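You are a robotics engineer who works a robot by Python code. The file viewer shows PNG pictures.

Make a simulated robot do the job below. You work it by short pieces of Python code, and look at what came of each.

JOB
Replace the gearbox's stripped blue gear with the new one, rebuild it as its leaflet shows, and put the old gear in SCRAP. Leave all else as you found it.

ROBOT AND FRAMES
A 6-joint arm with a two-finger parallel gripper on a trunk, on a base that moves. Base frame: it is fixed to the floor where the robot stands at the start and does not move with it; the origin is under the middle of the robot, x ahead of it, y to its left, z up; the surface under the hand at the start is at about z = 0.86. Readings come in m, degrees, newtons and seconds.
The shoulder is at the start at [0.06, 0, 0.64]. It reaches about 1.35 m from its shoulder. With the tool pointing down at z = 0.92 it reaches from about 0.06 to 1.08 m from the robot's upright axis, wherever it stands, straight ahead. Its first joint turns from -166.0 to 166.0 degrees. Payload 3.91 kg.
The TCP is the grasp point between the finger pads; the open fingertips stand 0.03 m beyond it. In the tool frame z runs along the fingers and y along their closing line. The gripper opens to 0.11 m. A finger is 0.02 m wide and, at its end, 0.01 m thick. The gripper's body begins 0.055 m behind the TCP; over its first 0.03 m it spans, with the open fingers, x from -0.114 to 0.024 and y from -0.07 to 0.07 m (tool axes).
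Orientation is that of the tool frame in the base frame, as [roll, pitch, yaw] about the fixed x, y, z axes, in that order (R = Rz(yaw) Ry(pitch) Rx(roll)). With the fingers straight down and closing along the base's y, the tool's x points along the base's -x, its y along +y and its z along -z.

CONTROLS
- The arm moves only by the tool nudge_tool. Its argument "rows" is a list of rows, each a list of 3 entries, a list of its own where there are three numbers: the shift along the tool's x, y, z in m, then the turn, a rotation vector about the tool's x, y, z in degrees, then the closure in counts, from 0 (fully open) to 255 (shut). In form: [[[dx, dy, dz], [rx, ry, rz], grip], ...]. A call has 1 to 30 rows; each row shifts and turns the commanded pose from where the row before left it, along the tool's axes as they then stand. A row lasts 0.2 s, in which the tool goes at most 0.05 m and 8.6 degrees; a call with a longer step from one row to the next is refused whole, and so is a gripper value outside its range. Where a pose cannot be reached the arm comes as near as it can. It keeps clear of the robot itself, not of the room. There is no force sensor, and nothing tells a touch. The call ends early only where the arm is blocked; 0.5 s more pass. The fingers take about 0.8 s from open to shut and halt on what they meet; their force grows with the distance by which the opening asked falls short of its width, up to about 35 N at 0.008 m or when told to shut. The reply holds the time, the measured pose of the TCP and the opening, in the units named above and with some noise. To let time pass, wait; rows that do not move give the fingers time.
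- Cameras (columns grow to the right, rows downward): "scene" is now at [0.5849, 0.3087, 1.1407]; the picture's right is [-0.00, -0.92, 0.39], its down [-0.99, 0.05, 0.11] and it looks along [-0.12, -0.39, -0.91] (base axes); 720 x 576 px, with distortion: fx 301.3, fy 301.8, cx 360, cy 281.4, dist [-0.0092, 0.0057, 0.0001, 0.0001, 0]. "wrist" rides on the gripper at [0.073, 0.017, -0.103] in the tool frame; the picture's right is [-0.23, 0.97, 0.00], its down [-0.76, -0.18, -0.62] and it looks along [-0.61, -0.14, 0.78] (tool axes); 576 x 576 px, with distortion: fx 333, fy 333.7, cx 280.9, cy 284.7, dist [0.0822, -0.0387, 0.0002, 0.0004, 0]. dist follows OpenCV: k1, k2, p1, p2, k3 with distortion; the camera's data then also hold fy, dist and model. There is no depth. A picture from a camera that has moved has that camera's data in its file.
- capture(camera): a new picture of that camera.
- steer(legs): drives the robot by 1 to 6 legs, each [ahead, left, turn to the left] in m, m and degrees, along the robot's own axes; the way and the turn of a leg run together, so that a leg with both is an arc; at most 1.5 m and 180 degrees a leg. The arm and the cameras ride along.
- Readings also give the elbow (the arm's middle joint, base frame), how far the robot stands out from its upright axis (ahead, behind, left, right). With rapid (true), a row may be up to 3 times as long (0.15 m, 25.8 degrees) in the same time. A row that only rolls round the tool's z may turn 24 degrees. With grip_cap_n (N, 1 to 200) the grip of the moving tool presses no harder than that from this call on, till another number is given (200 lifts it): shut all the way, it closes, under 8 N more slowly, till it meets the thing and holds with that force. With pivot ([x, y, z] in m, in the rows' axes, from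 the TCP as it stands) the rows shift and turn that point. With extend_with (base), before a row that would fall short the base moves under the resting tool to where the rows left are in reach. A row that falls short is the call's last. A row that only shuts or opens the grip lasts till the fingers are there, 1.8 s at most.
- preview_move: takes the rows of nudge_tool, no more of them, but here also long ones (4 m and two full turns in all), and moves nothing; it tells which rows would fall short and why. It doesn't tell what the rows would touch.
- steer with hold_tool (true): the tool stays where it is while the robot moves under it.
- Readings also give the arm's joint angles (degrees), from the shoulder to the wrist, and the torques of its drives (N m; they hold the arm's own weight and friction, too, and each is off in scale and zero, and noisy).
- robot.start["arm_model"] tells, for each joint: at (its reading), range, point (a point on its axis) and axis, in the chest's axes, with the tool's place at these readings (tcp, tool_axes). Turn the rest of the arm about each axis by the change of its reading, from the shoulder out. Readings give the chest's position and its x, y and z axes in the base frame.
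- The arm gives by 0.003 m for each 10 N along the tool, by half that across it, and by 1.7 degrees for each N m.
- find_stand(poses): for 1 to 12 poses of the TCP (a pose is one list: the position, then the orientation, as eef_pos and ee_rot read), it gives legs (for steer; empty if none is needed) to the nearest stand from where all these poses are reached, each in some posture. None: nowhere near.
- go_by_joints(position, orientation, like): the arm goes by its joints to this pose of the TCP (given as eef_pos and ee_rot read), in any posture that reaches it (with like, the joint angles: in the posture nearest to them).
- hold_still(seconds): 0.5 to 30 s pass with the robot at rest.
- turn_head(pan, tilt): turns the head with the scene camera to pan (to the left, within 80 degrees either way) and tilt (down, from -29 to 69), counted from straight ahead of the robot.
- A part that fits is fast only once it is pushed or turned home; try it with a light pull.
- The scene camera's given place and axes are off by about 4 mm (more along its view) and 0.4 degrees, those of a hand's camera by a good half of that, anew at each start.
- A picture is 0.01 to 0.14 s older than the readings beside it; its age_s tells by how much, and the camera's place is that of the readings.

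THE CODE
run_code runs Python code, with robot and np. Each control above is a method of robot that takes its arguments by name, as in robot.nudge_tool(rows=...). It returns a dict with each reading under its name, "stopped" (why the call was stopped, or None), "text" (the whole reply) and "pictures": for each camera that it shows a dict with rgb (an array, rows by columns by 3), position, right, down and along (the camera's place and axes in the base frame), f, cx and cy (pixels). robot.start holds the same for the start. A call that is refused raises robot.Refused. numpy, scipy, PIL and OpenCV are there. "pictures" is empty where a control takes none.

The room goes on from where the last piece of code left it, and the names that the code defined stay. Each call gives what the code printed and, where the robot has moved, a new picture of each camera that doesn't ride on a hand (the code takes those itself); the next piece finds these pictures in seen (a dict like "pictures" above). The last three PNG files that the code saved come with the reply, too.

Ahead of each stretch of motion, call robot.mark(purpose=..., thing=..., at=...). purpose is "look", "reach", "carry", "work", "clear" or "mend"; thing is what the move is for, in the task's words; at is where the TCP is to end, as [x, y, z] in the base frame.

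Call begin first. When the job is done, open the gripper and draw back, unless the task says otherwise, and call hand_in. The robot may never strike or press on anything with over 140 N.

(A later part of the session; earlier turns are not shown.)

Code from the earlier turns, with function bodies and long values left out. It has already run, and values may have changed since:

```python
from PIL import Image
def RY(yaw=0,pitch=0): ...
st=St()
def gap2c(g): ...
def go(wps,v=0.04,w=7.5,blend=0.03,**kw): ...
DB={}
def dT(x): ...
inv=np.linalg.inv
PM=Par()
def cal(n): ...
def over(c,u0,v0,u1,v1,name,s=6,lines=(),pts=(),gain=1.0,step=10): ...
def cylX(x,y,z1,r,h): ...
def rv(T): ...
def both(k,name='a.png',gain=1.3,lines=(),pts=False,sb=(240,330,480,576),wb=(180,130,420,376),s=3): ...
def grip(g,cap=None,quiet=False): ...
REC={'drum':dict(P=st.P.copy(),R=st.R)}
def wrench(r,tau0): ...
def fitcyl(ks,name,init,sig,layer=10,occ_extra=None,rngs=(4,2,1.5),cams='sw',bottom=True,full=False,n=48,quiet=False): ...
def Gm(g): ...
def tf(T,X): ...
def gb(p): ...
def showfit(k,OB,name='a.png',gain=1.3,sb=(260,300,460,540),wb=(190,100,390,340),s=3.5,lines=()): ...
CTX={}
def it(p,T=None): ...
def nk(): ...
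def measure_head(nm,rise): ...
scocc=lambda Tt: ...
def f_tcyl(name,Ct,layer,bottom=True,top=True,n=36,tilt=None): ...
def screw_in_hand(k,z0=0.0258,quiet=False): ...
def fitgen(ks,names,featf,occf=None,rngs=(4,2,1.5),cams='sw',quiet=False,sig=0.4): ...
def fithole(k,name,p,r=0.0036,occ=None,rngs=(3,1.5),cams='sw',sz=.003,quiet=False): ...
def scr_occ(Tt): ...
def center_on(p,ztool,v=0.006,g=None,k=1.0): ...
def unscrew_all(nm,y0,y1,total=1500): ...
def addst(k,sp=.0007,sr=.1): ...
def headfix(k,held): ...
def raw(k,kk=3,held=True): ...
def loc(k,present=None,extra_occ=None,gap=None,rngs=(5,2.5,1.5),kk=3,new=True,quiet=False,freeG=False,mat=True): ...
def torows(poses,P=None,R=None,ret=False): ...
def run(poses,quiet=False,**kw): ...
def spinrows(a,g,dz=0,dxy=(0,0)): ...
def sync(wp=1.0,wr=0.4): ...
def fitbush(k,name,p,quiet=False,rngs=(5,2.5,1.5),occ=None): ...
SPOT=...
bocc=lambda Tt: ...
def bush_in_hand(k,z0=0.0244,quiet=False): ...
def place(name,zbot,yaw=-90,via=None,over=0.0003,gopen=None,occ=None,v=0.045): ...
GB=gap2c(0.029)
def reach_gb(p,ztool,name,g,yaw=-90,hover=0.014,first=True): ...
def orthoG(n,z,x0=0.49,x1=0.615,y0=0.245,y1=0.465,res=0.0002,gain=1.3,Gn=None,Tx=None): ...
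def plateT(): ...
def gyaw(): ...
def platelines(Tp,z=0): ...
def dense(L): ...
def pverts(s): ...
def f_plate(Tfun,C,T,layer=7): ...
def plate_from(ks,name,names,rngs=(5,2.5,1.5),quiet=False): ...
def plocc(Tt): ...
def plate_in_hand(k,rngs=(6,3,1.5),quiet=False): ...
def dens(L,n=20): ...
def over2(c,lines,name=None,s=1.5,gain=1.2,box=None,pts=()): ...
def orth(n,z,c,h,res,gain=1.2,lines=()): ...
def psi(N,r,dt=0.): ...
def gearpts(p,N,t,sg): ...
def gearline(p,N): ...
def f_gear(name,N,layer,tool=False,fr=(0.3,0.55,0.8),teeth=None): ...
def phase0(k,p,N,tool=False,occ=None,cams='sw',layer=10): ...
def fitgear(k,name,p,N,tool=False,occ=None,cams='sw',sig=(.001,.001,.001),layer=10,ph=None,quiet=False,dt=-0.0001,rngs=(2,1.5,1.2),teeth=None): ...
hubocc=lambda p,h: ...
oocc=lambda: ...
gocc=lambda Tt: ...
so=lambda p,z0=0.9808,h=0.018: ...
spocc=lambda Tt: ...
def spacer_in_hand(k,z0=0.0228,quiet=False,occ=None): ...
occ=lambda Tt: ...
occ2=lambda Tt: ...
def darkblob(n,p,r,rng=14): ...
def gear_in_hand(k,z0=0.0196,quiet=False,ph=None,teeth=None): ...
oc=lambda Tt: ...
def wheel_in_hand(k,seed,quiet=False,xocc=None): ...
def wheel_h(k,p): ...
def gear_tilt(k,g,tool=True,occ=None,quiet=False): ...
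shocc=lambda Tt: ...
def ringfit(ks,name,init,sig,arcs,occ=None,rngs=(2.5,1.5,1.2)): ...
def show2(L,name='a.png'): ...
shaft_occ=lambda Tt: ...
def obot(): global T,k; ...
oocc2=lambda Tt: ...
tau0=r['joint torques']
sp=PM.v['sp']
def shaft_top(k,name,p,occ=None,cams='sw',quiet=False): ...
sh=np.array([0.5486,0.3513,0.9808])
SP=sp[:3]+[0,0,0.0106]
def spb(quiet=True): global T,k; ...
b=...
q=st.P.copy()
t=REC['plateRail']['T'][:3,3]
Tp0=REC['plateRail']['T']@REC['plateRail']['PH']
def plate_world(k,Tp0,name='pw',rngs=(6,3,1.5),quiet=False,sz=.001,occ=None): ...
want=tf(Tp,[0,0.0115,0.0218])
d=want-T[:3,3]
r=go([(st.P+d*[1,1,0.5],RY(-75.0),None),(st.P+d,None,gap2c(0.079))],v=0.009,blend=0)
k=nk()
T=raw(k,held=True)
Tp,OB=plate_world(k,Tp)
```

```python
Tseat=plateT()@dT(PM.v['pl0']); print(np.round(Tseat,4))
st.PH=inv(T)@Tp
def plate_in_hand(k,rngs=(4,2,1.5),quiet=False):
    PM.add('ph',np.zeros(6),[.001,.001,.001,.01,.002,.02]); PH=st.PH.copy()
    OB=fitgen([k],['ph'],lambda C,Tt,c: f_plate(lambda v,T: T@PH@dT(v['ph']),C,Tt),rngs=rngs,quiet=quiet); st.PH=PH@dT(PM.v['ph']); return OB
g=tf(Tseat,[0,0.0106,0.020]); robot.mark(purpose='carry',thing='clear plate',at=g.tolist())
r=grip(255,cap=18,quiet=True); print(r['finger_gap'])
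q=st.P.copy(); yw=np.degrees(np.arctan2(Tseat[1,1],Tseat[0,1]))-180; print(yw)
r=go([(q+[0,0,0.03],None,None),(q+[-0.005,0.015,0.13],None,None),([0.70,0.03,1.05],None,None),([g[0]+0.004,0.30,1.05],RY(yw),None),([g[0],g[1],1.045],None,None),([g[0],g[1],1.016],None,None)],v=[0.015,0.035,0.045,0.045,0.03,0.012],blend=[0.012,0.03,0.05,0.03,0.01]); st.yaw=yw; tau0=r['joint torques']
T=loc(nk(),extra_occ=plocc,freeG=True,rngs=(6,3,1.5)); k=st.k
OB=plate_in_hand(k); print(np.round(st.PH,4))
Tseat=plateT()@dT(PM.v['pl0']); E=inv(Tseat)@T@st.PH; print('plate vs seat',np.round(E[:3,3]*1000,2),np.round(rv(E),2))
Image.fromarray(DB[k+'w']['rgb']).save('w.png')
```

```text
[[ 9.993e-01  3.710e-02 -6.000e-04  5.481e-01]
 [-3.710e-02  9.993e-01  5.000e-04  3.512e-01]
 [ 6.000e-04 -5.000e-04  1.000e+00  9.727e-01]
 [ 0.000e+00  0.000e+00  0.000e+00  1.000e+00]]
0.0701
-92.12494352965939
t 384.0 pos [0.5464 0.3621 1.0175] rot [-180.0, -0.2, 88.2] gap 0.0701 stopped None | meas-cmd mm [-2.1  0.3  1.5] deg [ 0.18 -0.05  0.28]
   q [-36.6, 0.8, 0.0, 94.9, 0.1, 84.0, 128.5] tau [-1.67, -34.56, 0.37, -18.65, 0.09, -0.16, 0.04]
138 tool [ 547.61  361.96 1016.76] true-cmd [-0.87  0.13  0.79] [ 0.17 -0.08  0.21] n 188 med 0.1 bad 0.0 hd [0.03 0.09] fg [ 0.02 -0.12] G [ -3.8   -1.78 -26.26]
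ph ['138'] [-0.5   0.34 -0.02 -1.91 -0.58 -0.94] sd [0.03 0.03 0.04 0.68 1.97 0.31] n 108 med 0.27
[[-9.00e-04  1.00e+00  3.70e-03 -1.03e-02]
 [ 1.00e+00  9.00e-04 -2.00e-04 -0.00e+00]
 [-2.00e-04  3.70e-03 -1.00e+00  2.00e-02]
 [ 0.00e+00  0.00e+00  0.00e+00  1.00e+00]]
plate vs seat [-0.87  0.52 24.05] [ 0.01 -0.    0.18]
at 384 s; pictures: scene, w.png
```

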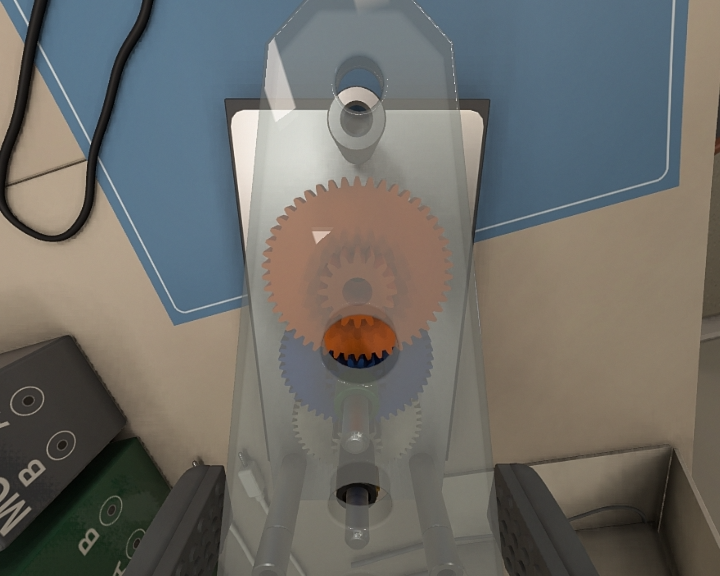

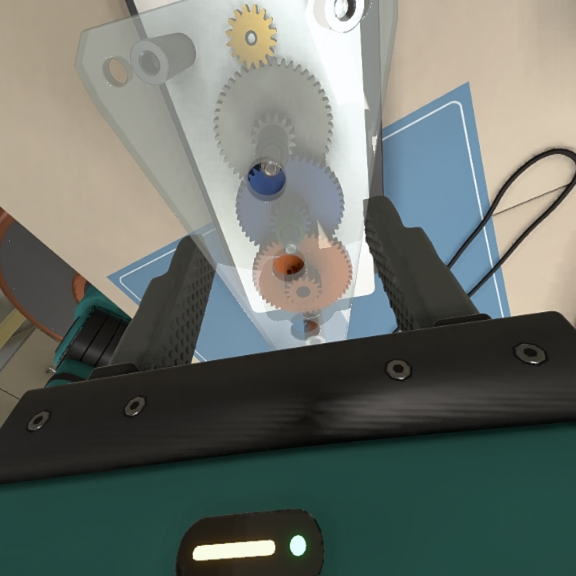

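```python
def plate_err(quiet=False):
    global k,T
    T=loc(nk(),extra_occ=plocc,freeG=True,rngs=(5,2.5,1.5),quiet=True); k=st.k
    plate_in_hand(k,quiet=True); Ts=plateT()@dT(PM.v['pl0']); Tp=T@st.PH; E=inv(Ts)@Tp
    print(k,'plate vs seat',np.round(E[:3,3]*1000,2),np.round(rv(E),2),'G',np.round(PM.v[st.G]*1000,2),'err',np.round(st.err*1000,2),'PH',np.round(st.PH[:3,3]*1000,2))
    Tw=Ts@inv(st.PH); return Tw[:3,3]-T[:3,3], rv(E)
d=(Tseat@inv(st.PH))[:3,3]-T[:3,3]
st.yaw-=0.18
r=go([(st.P+[d[0]*.8,d[1]*.8,-0.008],RY(st.yaw),None),(st.P+[d[0]*.8,d[1]*.8,d[2]+0.0025],None,None)],v=0.006,blend=0,quiet=True); print(wrench(r,tau0))
d,e=plate_err()
a=over(cal(k+'s'),310,30,410,130,None,7,gain=1.2); b=over(cal(k+'w'),85,40,155,110,None,10,gain=1.1)
Image.fromarray(np.hstack([a,b])).save('a.png')
```

```text
[-0.01  0.12 -1.11  0.01 -0.15 -0.01]
139 plate vs seat [0.5  0.7  2.56] [-0.15  0.06 -0.33] G [ -3.79  -1.74 -25.5 ] err [-0.11  0.76  0.79] PH [-1.023e+01 -1.000e-02  2.004e+01]
at 385 s; pictures: scene, a.png
```

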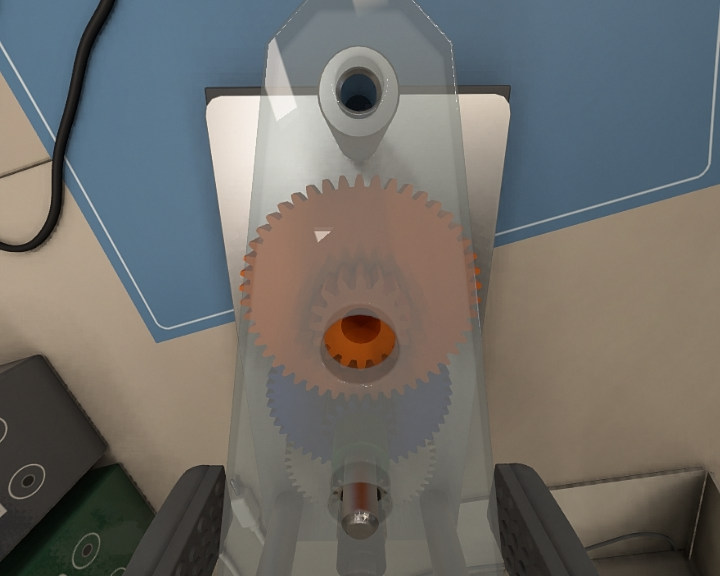

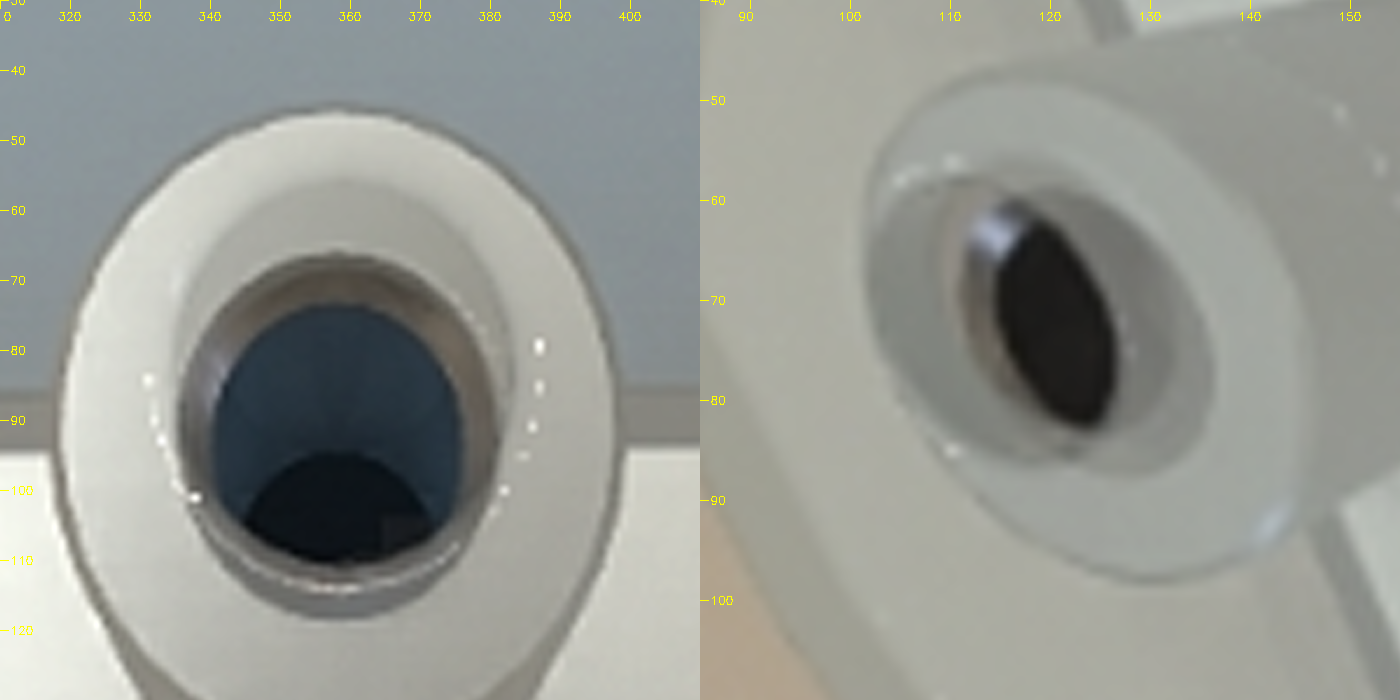

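```python
st.yaw+=0.2
r=go([(st.P+[d[0]*.8,d[1]*.8,-0.0013],RY(st.yaw),None)],v=0.002,quiet=True)
d,e=plate_err()
dy=-e[2]*0.6 if abs(e[2])>0.15 else 0; st.yaw+=dy
r=go([(st.P+[d[0]*.6,d[1]*.6,d[2]-0.0004],RY(st.yaw),None)],v=0.002,quiet=True); print(wrench(r,tau0))
d,e=plate_err()
a=over(cal(k+'s'),310,30,410,130,None,7,gain=1.2); b=over(cal(k+'w'),85,40,155,110,None,10,gain=1.1)
Image.fromarray(np.hstack([a,b])).save('a.png')
```

```text
140 plate vs seat [ 0.43 -0.33  1.05] [-0.14 -0.01 -0.35] G [ -3.85  -1.78 -24.94] err [0.25 0.23 0.57] PH [-10.21  -0.03  20.03]
[ 0.89  0.49 -2.69  0.03  0.4   0.  ]
141 plate vs seat [-0.47 -0.34 -0.05] [-0.09 -0.09  0.15] G [ -3.82  -1.78 -24.86] err [-0.43  0.03  0.9 ] PH [-10.19  -0.03  20.06]
at 386 s; pictures: scene, a.png
```

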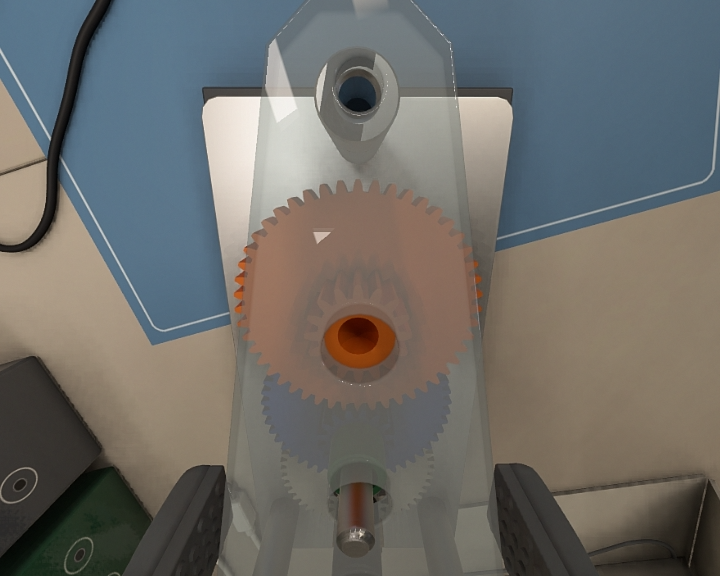

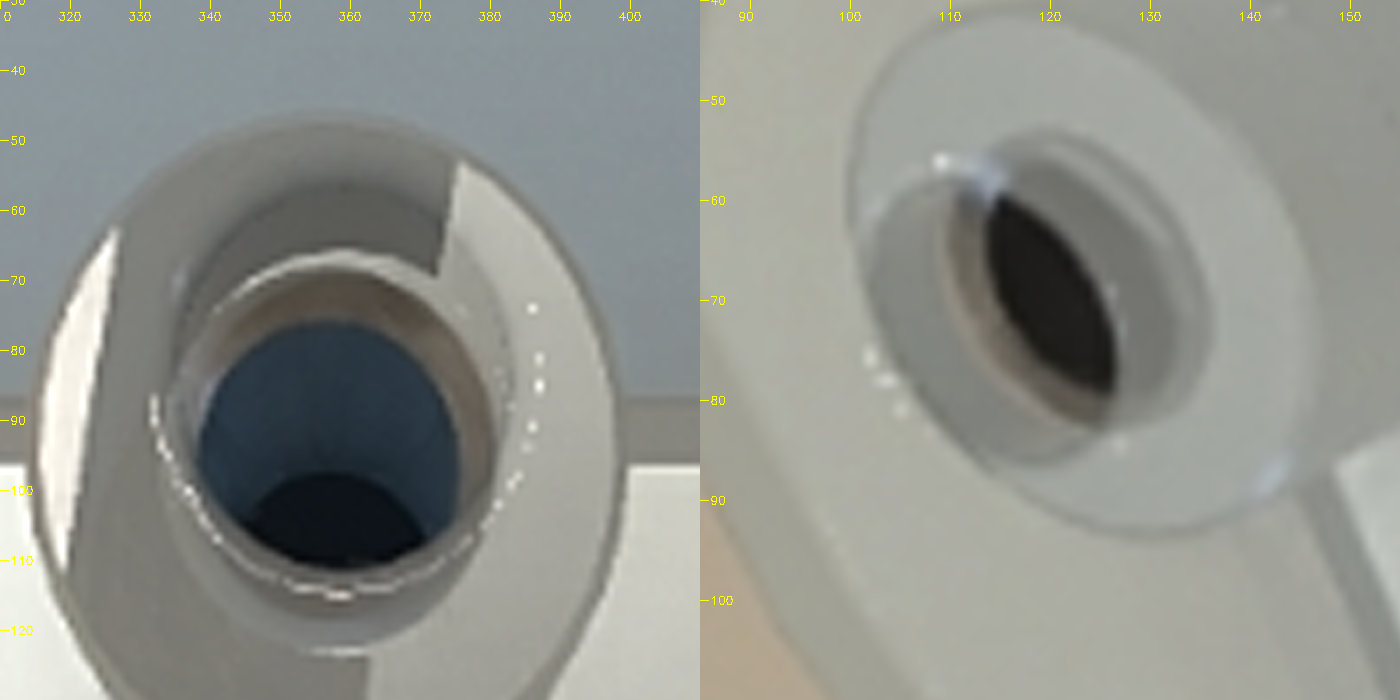

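```python
st.yaw-=0.05
r=go([(st.P+[d[0]*.8,d[1]*.8,0.0003],RY(st.yaw),None)],v=0.002,quiet=True); print(wrench(r,tau0))
d,e=plate_err()
a=over(cal(k+'s'),310,30,410,130,None,7,gain=1.2); b=over(cal(k+'w'),85,40,155,110,None,10,gain=1.1)
Image.fromarray(np.hstack([a,b])).save('a.png')
a=over(cal('91s'),310,30,410,130,None,7,gain=1.2); b=over(cal('91w'),85,40,155,110,None,10,gain=1.1)
Image.fromarray(np.hstack([a,b])).save('b.png')
```

```text
[ 0.93 -0.97  0.16  0.38  0.12  0.02]
142 plate vs seat [0.57 0.76 0.02] [-0.03  0.01  0.17] G [ -3.79  -1.76 -25.44] err [0.32 0.99 0.65] PH [-1.022e+01 -2.000e-02  2.005e+01]
at 387 s; pictures: scene, a.png, b.png
```

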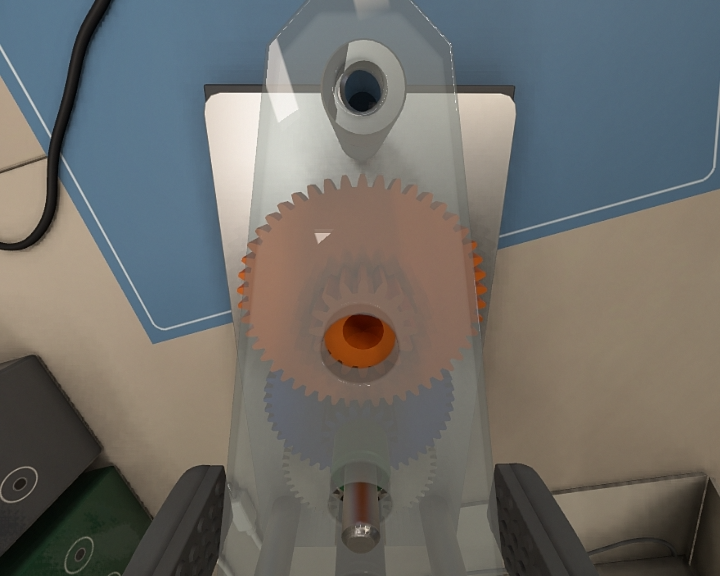

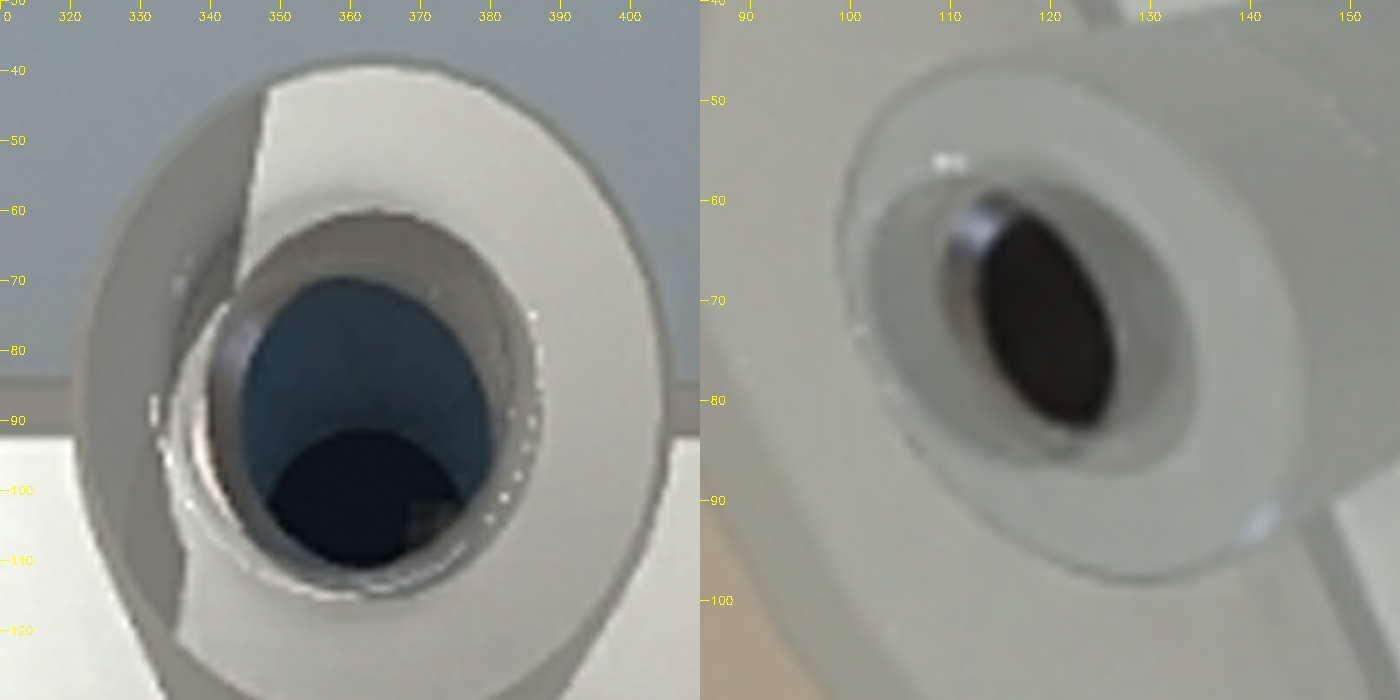

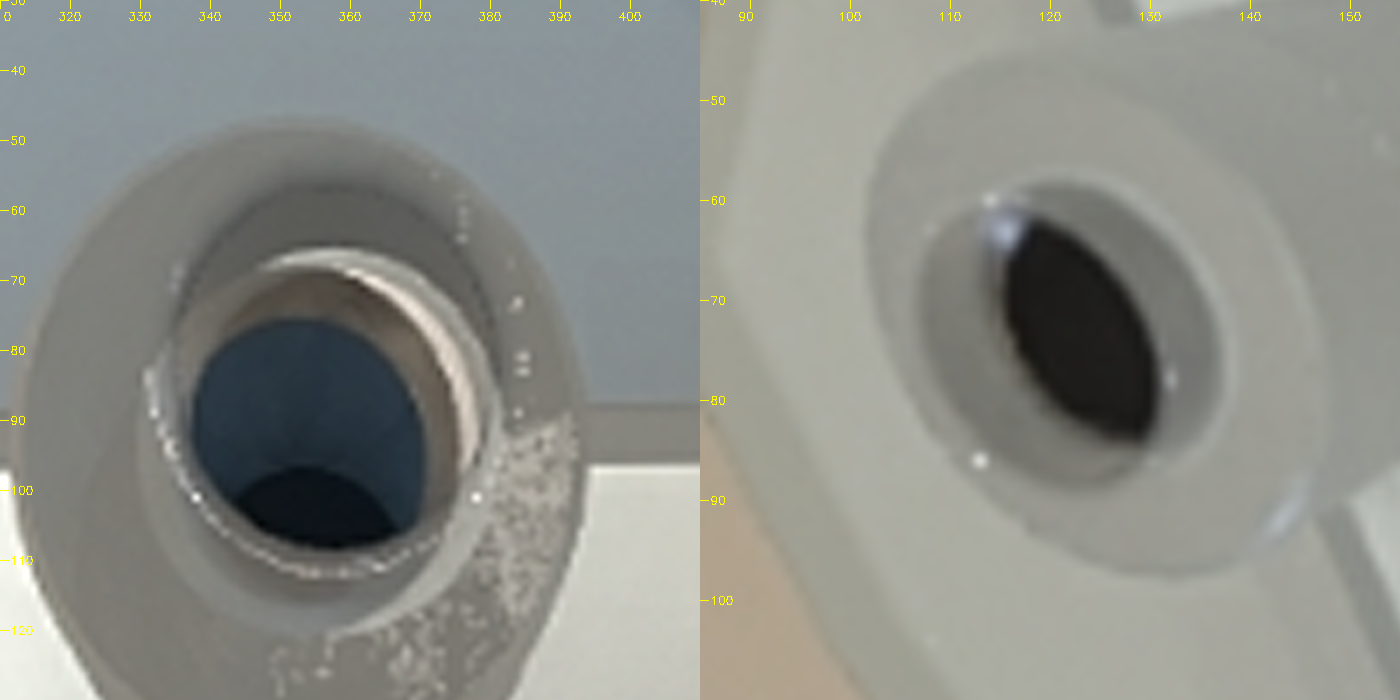

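```python
st.yaw-=0.08
r=go([(st.P+[-0.0003,-0.00028,0.0],RY(st.yaw),None)],v=0.002,quiet=True); print(wrench(r,tau0))
d,e=plate_err()
a=over(cal(k+'s'),310,30,410,130,None,7,gain=1.2); b=over(cal(k+'w'),85,40,155,110,None,10,gain=1.1)
Image.fromarray(np.hstack([a,b])).save('a.png')
```

```text
[ 1.16  0.11 -0.93 -0.04  0.22 -0.  ]
143 plate vs seat [ 0.41 -0.14  0.03] [-0.04 -0.09  0.18] G [ -3.81  -1.8  -25.51] err [0.38 0.29 0.63] PH [-1.019e+01 -2.000e-02  2.001e+01]
at 387 s; pictures: scene, a.png
```

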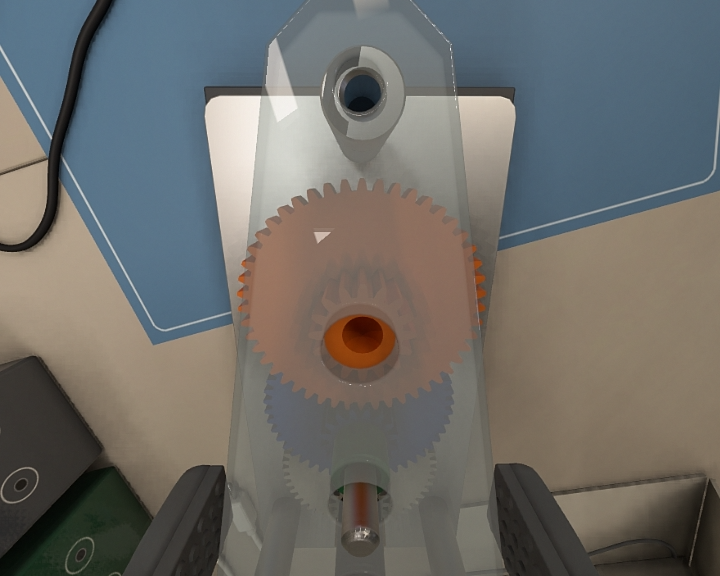

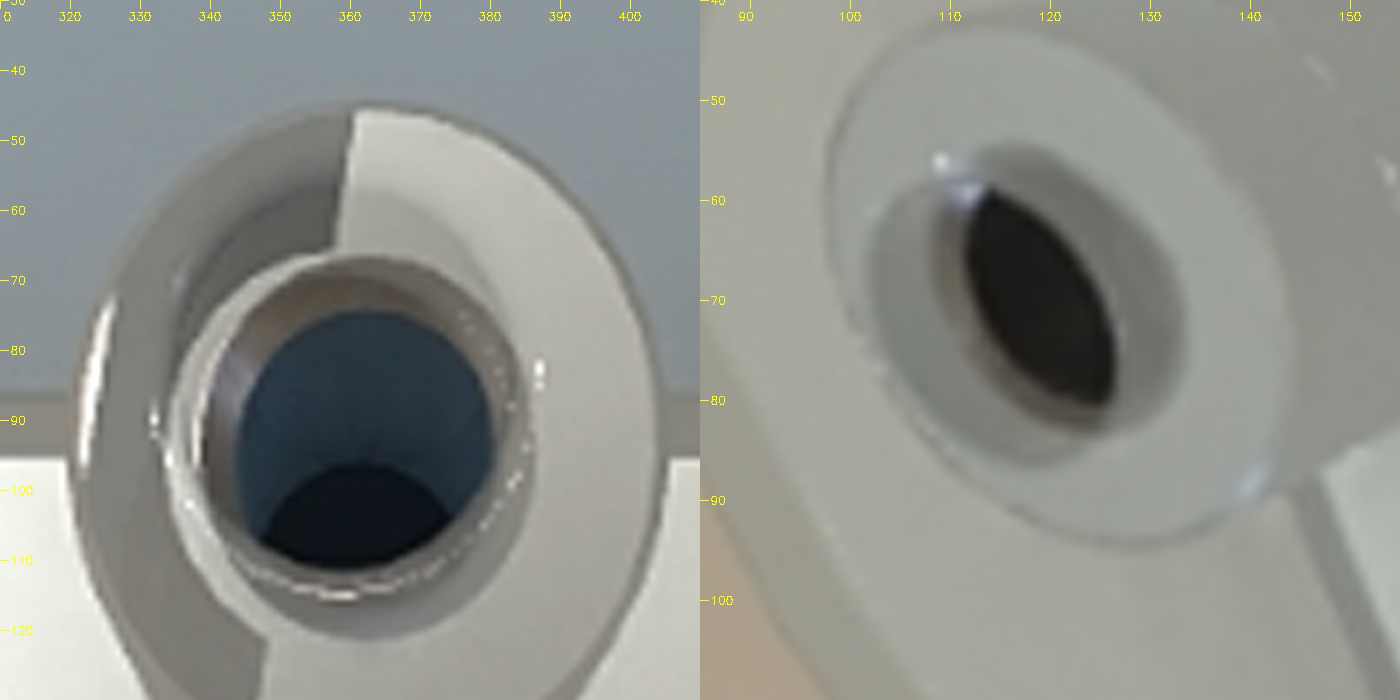

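```python
robot.mark(purpose='clear',thing='clear plate',at=[0.548,0.362,1.03])
grip(gap2c(0.084),quiet=True)
st.plate=True
T=loc(nk(),freeG=True,rngs=(5,2.5,1.5)); k=st.k
def plate_now(k,quiet=False):
    Ts=plateT()@dT(PM.v['pl0']); PM.add('pw',PM.v['pw'] if getattr(st,'pw0',False) else np.zeros(6),[.001,.001,.0003,.002,.002,.01]); st.pw0=True
    occ=lambda Tt:[(tf(Gm(PM.v[st.G]),cylX(*PM.v[n])),10) for n in st.present]+(CTX[k]['occ'](Tt) if CTX[k]['occ'] else [])
    OB=fitgen([k],['pw'],lambda C,Tt,c: f_plate(lambda v,T: Ts@dT(v['pw']),C,Tt),occ,rngs=(3,1.5),quiet=True); st.Tp=Ts@dT(PM.v['pw'])
    if not quiet: print('plate offset',np.round(PM.v['pw'][:3]*1000,2),np.round(np.degrees(PM.v['pw'][3:]),2),st.fit)
    return OB
plate_now(k)
for n in ['B1spot','B2spot','B3spot']: print(n,REC[n])
```

```text
144 tool [548.91 361.14 992.17] true-cmd [0.38 0.21 0.1 ] [-0.08  0.06  0.12] n 232 med 0.1 bad 0.0 hd [0.02 0.09] fg [0.01 0.03] G [ -3.78  -1.74 -25.26]
plate offset [ 0.42 -0.34 -0.17] [-0.08 -0.05  0.15] (129, 0.2347703477325357)
B1spot {'P': array([0.51465948, 0.13454596, 0.89686508]), 'R': Rotation.from_matrix(array([[-1.07066519e-04,  9.99999976e-01, -1.91427734e-04],
                            [ 9.99999982e-01,  1.07035933e-04, -1.59781258e-04],
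                            [-1.59760764e-04, -1.91444838e-04, -9.99999969e-01]]))}
B2spot {'P': array([0.51497101, 0.10009644, 0.89654067]), 'R': Rotation.from_matrix(array([[-1.60061969e-04,  9.99999982e-01, -1.00422552e-04],
                            [ 9.99999817e-01,  1.60120588e-04,  5.83983699e-04],
                            [ 5.83999769e-04, -1.00329060e-04, -9.99999824e-01]]))}
B3spot {'P': array([0.51520778, 0.06525994, 0.89638448]), 'R': Rotation.from_matrix(array([[-1.26808116e-04,  9.99999840e-01, -5.51811707e-04],
                            [ 9.99999764e-01,  1.26435443e-04, -6.75344189e-04],
                            [-6.75274312e-04, -5.51897216e-04, -9.99999620e-01]]))}
at 388 s; pictures: scene
```

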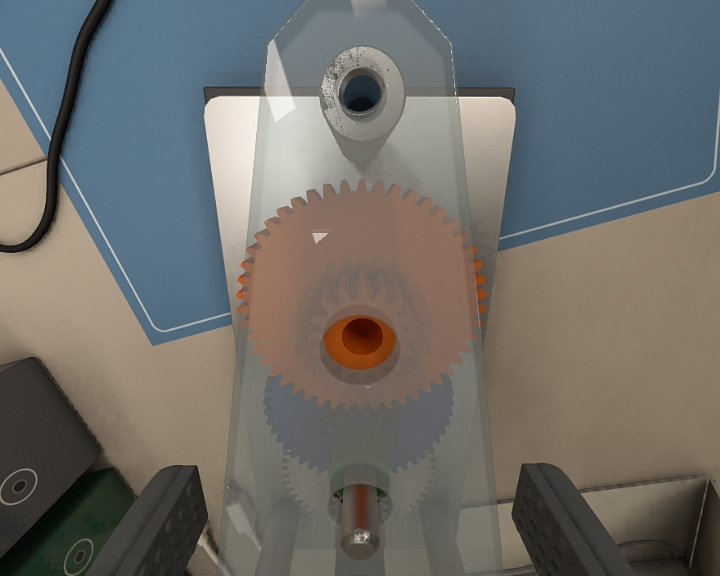

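```python
def fetch_bush(nm,up=0.04):
    global k,T
    q=st.P.copy(); x,y=SPOT[nm]; t=np.array([x,y,0.8722])
    robot.mark(purpose='reach',thing='brass bush',at=[float(x),float(y),0.897])
    r=go([(q+[0,0,0.018],None,None),([q[0],q[1],1.035],None,None),([x+0.01,0.20,1.025],RY(-90),GB),([x,y-0.0005,0.95],None,None),([x,y-0.0005,t[2]+0.0248+0.012],None,None)],v=[0.018,0.03,0.045,0.04,0.02],blend=[0,0.012,0.04,0.015],quiet=True); st.yaw=-90
    T=loc(nk(),rngs=(6,3,1.5),quiet=True); k=st.k
    fitbush(k,'b',t,rngs=(7,3,1.5)); print(it(PM.v['b']))
    assert np.linalg.norm(PM.v['b'][:3]-t)<0.003
    d=PM.v['b'][:3]-tf(T,[0,0,0.0248])
    go([(st.P+d*[.8,.8,.4],None,None),(st.P+d*[.8,.8,1],None,gap2c(0.027))],v=0.008,blend=0,quiet=True)
    T=loc(nk(),rngs=(6,3,1.5),quiet=True); k=st.k
    OB=bush_in_hand(k,z0=0.0248); return OB
OB=fetch_bush('B1')
showfit(k,OB,'a.png',sb=(260,376,460,576),wb=(190,130,390,330))
```

```text
b ['145'] [515.42 134.6  872.38   9.82   7.52] sd [0.03 0.03 0.04 0.02 0.07] n 90 med 0.1
[-1.16 -0.06 37.19]
bh ['146'] [ 0.59  0.17 24.41  9.83  7.52] sd [0.03 0.02 0.04 0.03 0.06] n 91 med 0.19
at 393 s; pictures: scene, a.png
```

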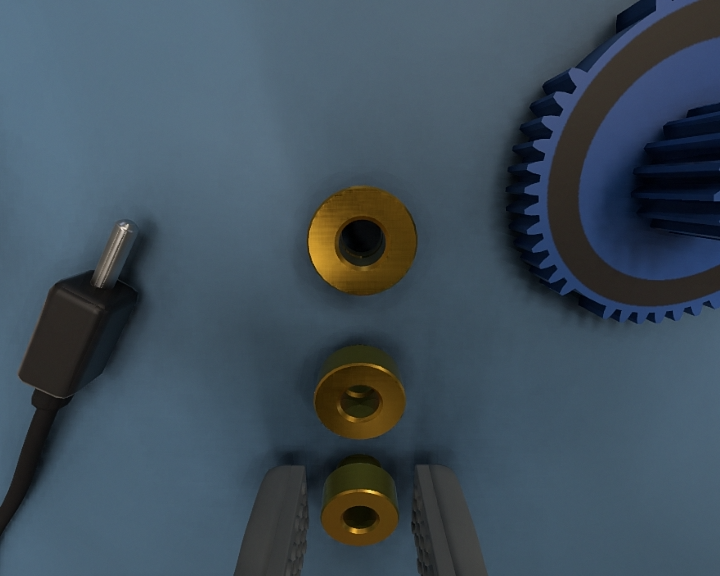

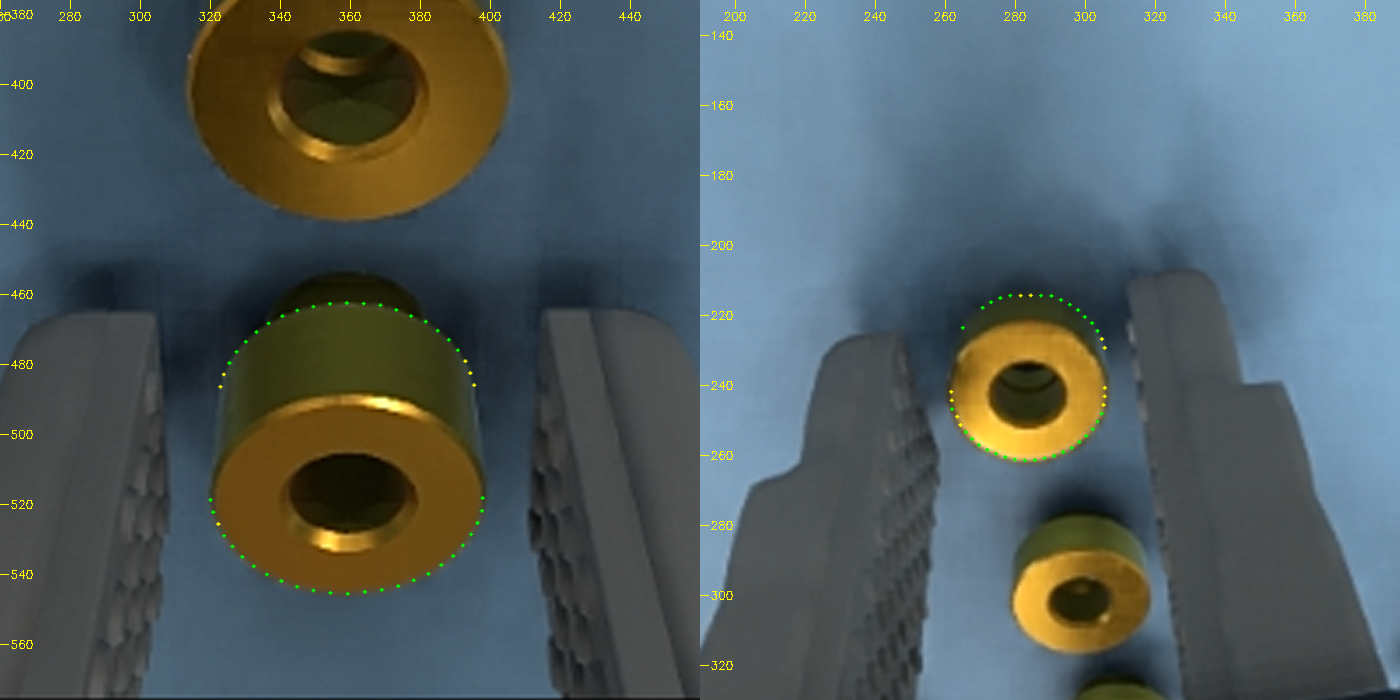

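```python
def carry_bush(nm,hover=1.032):
    global k,T,tau0
    p=gb(PM.v[nm]); robot.mark(purpose='carry',thing='brass bush',at=[float(p[0]),float(p[1]),1.005])
    r=grip(255,cap=22,quiet=True); print('gap',r['finger_gap']); q=st.P.copy(); bh=PM.v['bh']
    x,y=p[0],p[1]-bh[0]-0.0004
    r=go([(q+[0,0,0.025],None,None),([q[0]+0.003,q[1]+0.02,1.0],None,None),([x-0.004,0.245,1.05],RY(-90),None),([x,y,1.05],None,None),([x,y,hover],None,None)],v=[0.02,0.04,0.045,0.038,0.011],blend=[0.012,0.03,0.03,0.008],quiet=True); tau0=r['joint torques']
    T=loc(nk(),extra_occ=bocc,freeG=True,rngs=(6,3,1.5)); k=st.k
    bush_in_hand(k,z0=bh[2]-0.0003); plate_now(k)
carry_bush('B1')
p=gb(PM.v['B1']); OB2=shaft_top(k,'sht',p,bocc); shaft_top('144','sht0',p,cams='w')
print('hole',np.round(tf(st.Tp,[0,0.04,0])*1000,2),'bush axis',np.round(tf(T,PM.v['bh'][:3]+[0,0,0.013])*1000,2))
showfit(k,OB2,'a.png',sb=(290,400,430,560),wb=(220,150,360,310),s=5)
```

```text
gap 0.0186
147 tool [ 549.46  390.48 1032.57] true-cmd [-0.05  0.09  0.58] [0.   0.05 0.07] n 290 med 0.1 bad 0.01 hd [0.03 0.06] fg [-0.08  0.1 ] G [ -3.78  -2.06 -26.04]
bh ['147'] [ 0.17 -0.04 24.    9.85  7.53] sd [0.03 0.04 0.04 0.03 0.07] n 52 med 0.15
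plate offset [ 0.33 -0.13 -0.03] [-0.04 -0.04  0.24] (155, 0.19265873336217904)
sht ['147'] [549.52 391.54 980.8 ] sd [0.06 0.29 0.29] n 14 med 0.13
sht0 ['144'] [549.68 391.42 980.71] sd [0.07 0.12 0.29] n 32 med 0.36
hole [549.77 390.78 972.59] bush axis [549.37 390.66 995.57]
at 397 s; pictures: scene, a.png
```

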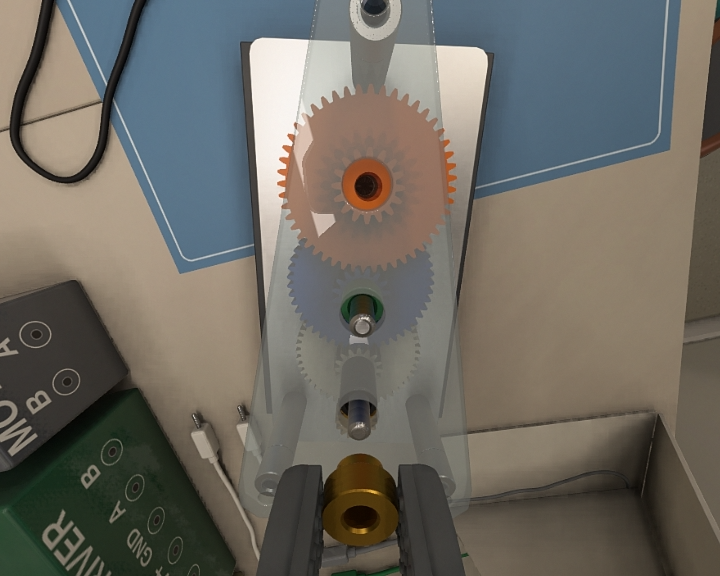

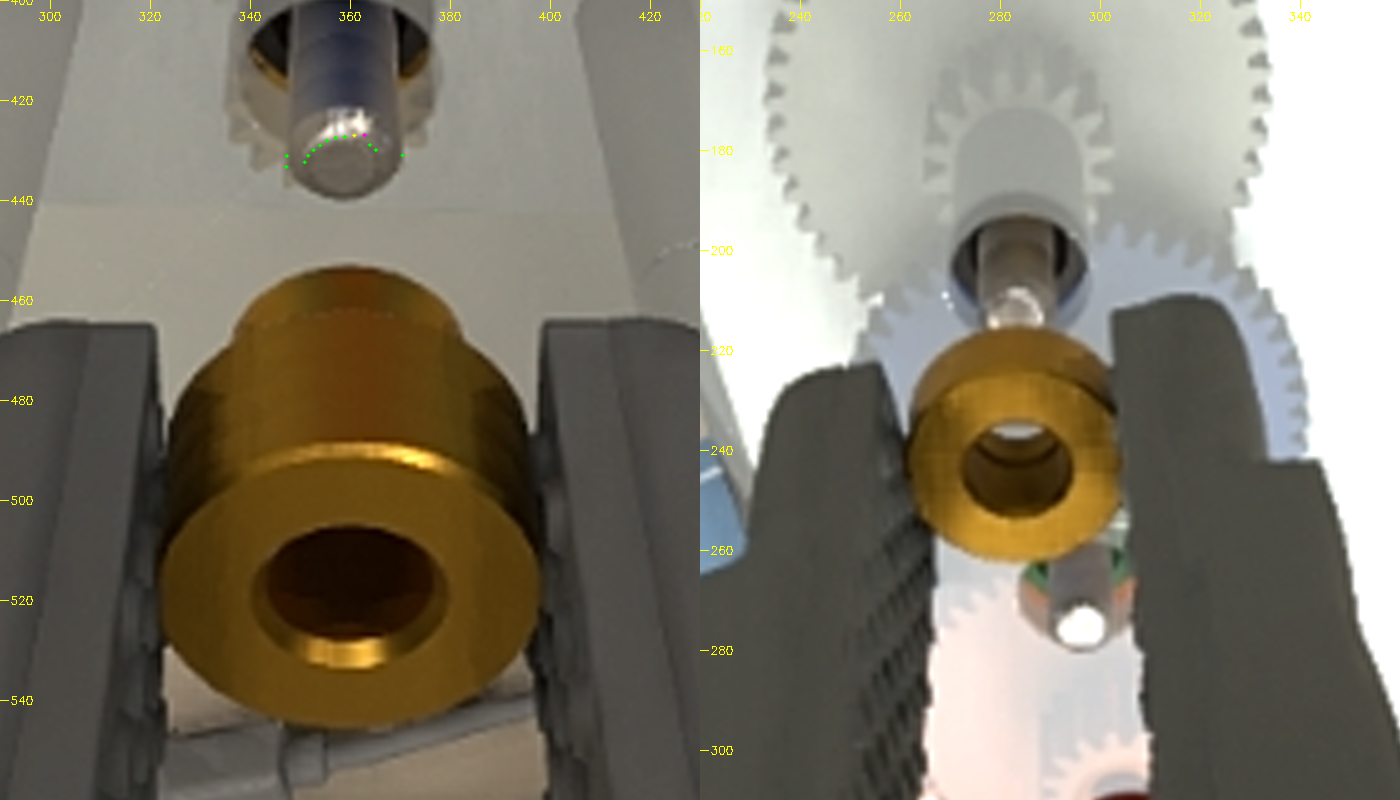

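```python
over(cal(k+'s'),335,155,400,220,'b.png',12,gain=2.2)
def bush_pos(refit=True,occ=None):
    global k,T
    T=loc(nk(),extra_occ=bocc,freeG=True,rngs=(5,2.5,1.5),quiet=True); k=st.k
    z0=PM.v['bh'][2]; PM.add('bh',[*PM.v['bh'][:3],0.00985,0.0075],[.001,.001,.001,.00005,.0001])
    st.OB=fitgen([k],['bh'],lambda C,Tt,c: f_tcyl('bh',tf(inv(Tt),C),70,n=48),quiet=True)
    p=tf(T,PM.v['bh'][:3]); print(k,'top',np.round(p*1000,2),'in hand',np.round(PM.v['bh'][:3]*1000,2),'G',np.round(PM.v[st.G]*1000,2),'err',np.round(st.err*1000,2)); return p
def aim(p,tgt,kx=0.7):
    "shift of the command that brings p to tgt, leaning on the arm's usual error"
    d=np.array(tgt)-p; d[:2]+=(1-kx)*(st.err[:2]-st.emean[:2]); return d
st.emean=np.array([0.0,0.0004,0.0005])
def insert_bush(xy,shaft=True):
    global r
    p=tf(st.T,PM.v['bh'][:3])
    for z,v in ((0.9965,0.005),(0.9875,0.003)) if shaft else ((0.9875,0.005),):
        d=aim(p,[*xy,z],0.5); r=go([(st.P+d*[1,1,.5],None,None),(st.P+d,None,None)],v=v,blend=0,quiet=True); w=wrench(r,tau0); print(w[:3]); p=bush_pos()
        if abs(p[2]-z)>0.0012: print('held up'); return False
    d=aim(p,[*xy,0.9808],0.5); r=go([(st.P+d*[1,1,.3],None,None),(st.P+d,None,None)],v=0.003,blend=0,quiet=True); print(wrench(r,tau0)[:3]); p=bush_pos()
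    return p
p=insert_bush([0.54965,0.3911])
showfit(k,st.OB,'a.png',sb=(260,376,460,576),wb=(190,130,390,330))
```

```text
[-0.89 -0.53 -1.36]
148 top [549.33 391.6  996.11] in hand [ 2.000e-01 -2.000e-02  2.405e+01] G [ -3.87  -2.05 -25.99] err [-0.32  0.71  0.27]
[-2.07  0.69 -2.33]
149 top [549.27 390.62 988.06] in hand [ 0.22 -0.04 24.04] G [ -3.87  -2.13 -26.33] err [-0.56  0.1   0.81]
[ 0.28  0.38 -3.6 ]
150 top [550.26 390.62 981.04] in hand [ 0.22 -0.06 24.01] G [ -3.91  -2.21 -26.48] err [ 0.35 -0.21  1.06]
at 400 s; pictures: scene, b.png, a.png
```

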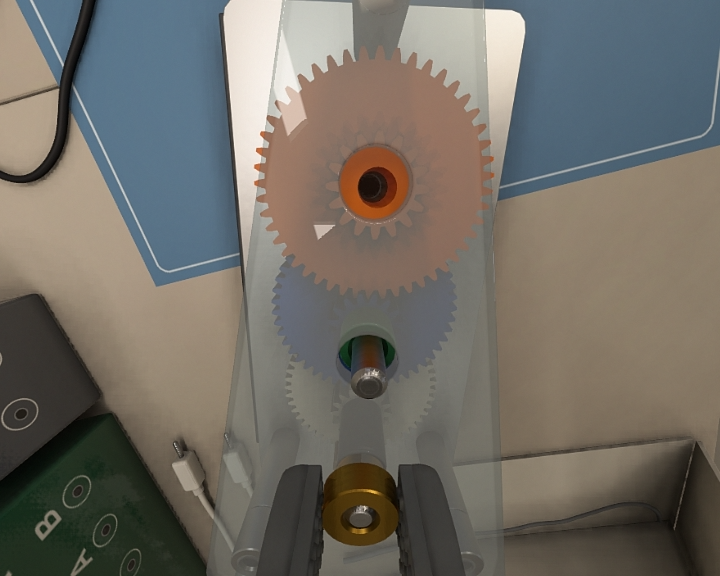

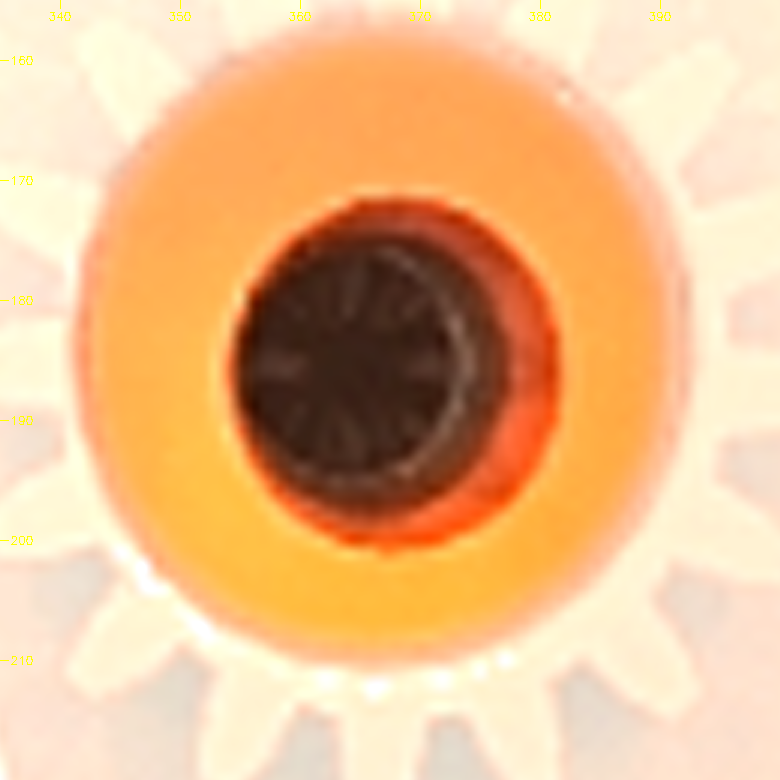

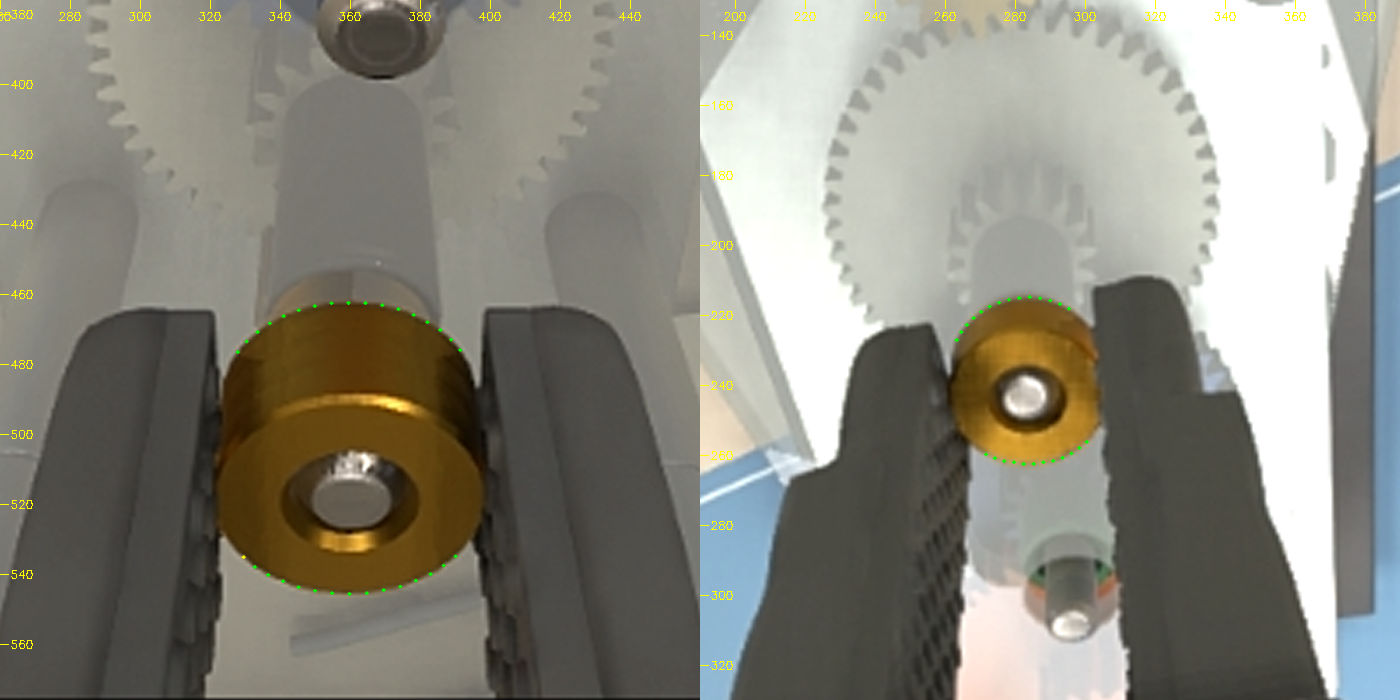

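```python
def seat_bush(nm,xy):
    global k,T
    p=tf(st.T,PM.v['bh'][:3]); d=aim(p,[*xy,0.9808-0.0020],0.5)
    r=go([(st.P+d,None,None)],v=0.002,quiet=True); print('press',wrench(r,tau0)[:3]); p=bush_pos()
    robot.mark(purpose='clear',thing='brass bush',at=[float(p[0]),float(p[1]),1.035])
    grip(GB,quiet=True)
    T=loc(nk(),freeG=True,rngs=(5,2.5,1.5),extra_occ=bocc); k=st.k
    OB=fitbush(k,'b',p); print('was',np.round(gb(PM.v[nm])*1000,2)); REC[nm+'new']=tf(inv(Gm(PM.v[st.G])),PM.v['b'][:3])
    PM.v[nm][:3]=REC[nm+'new']; st.present.append(nm); plate_now(k); return OB
REC['Borig']={n:PM.v[n].copy() for n in ['B1','B2','B3','SR','SF','SN','drum']}
OB=seat_bush('B1',[0.54965,0.3911])
showfit(k,OB,'a.png',sb=(260,376,460,576),wb=(190,130,390,330))
```

```text
press [ 0.89  3.38 -6.8 ]
151 top [550.34 391.08 981.06] in hand [ 0.2  -0.05 23.99] G [ -3.85  -2.21 -26.45] err [0.84 0.08 3.26]
152 tool [ 550.49  391.   1004.46] true-cmd [0.9  0.2  2.67] [-0.01 -0.05  0.05] n 202 med 0.08 bad 0.0 hd [0.04 0.07] fg [-0.08 -0.14] G [ -3.87  -2.22 -26.44]
b ['152'] [548.95 391.32 980.86   9.88   7.43] sd [0.02 0.03 0.03 0.02 0.06] n 95 med 0.13
was [549.5  390.9  980.78]
plate offset [ 0.31 -0.36 -0.13] [ 0.03 -0.    0.63] (63, 0.7084969078225953)
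at 402 s; pictures: scene, a.png
```

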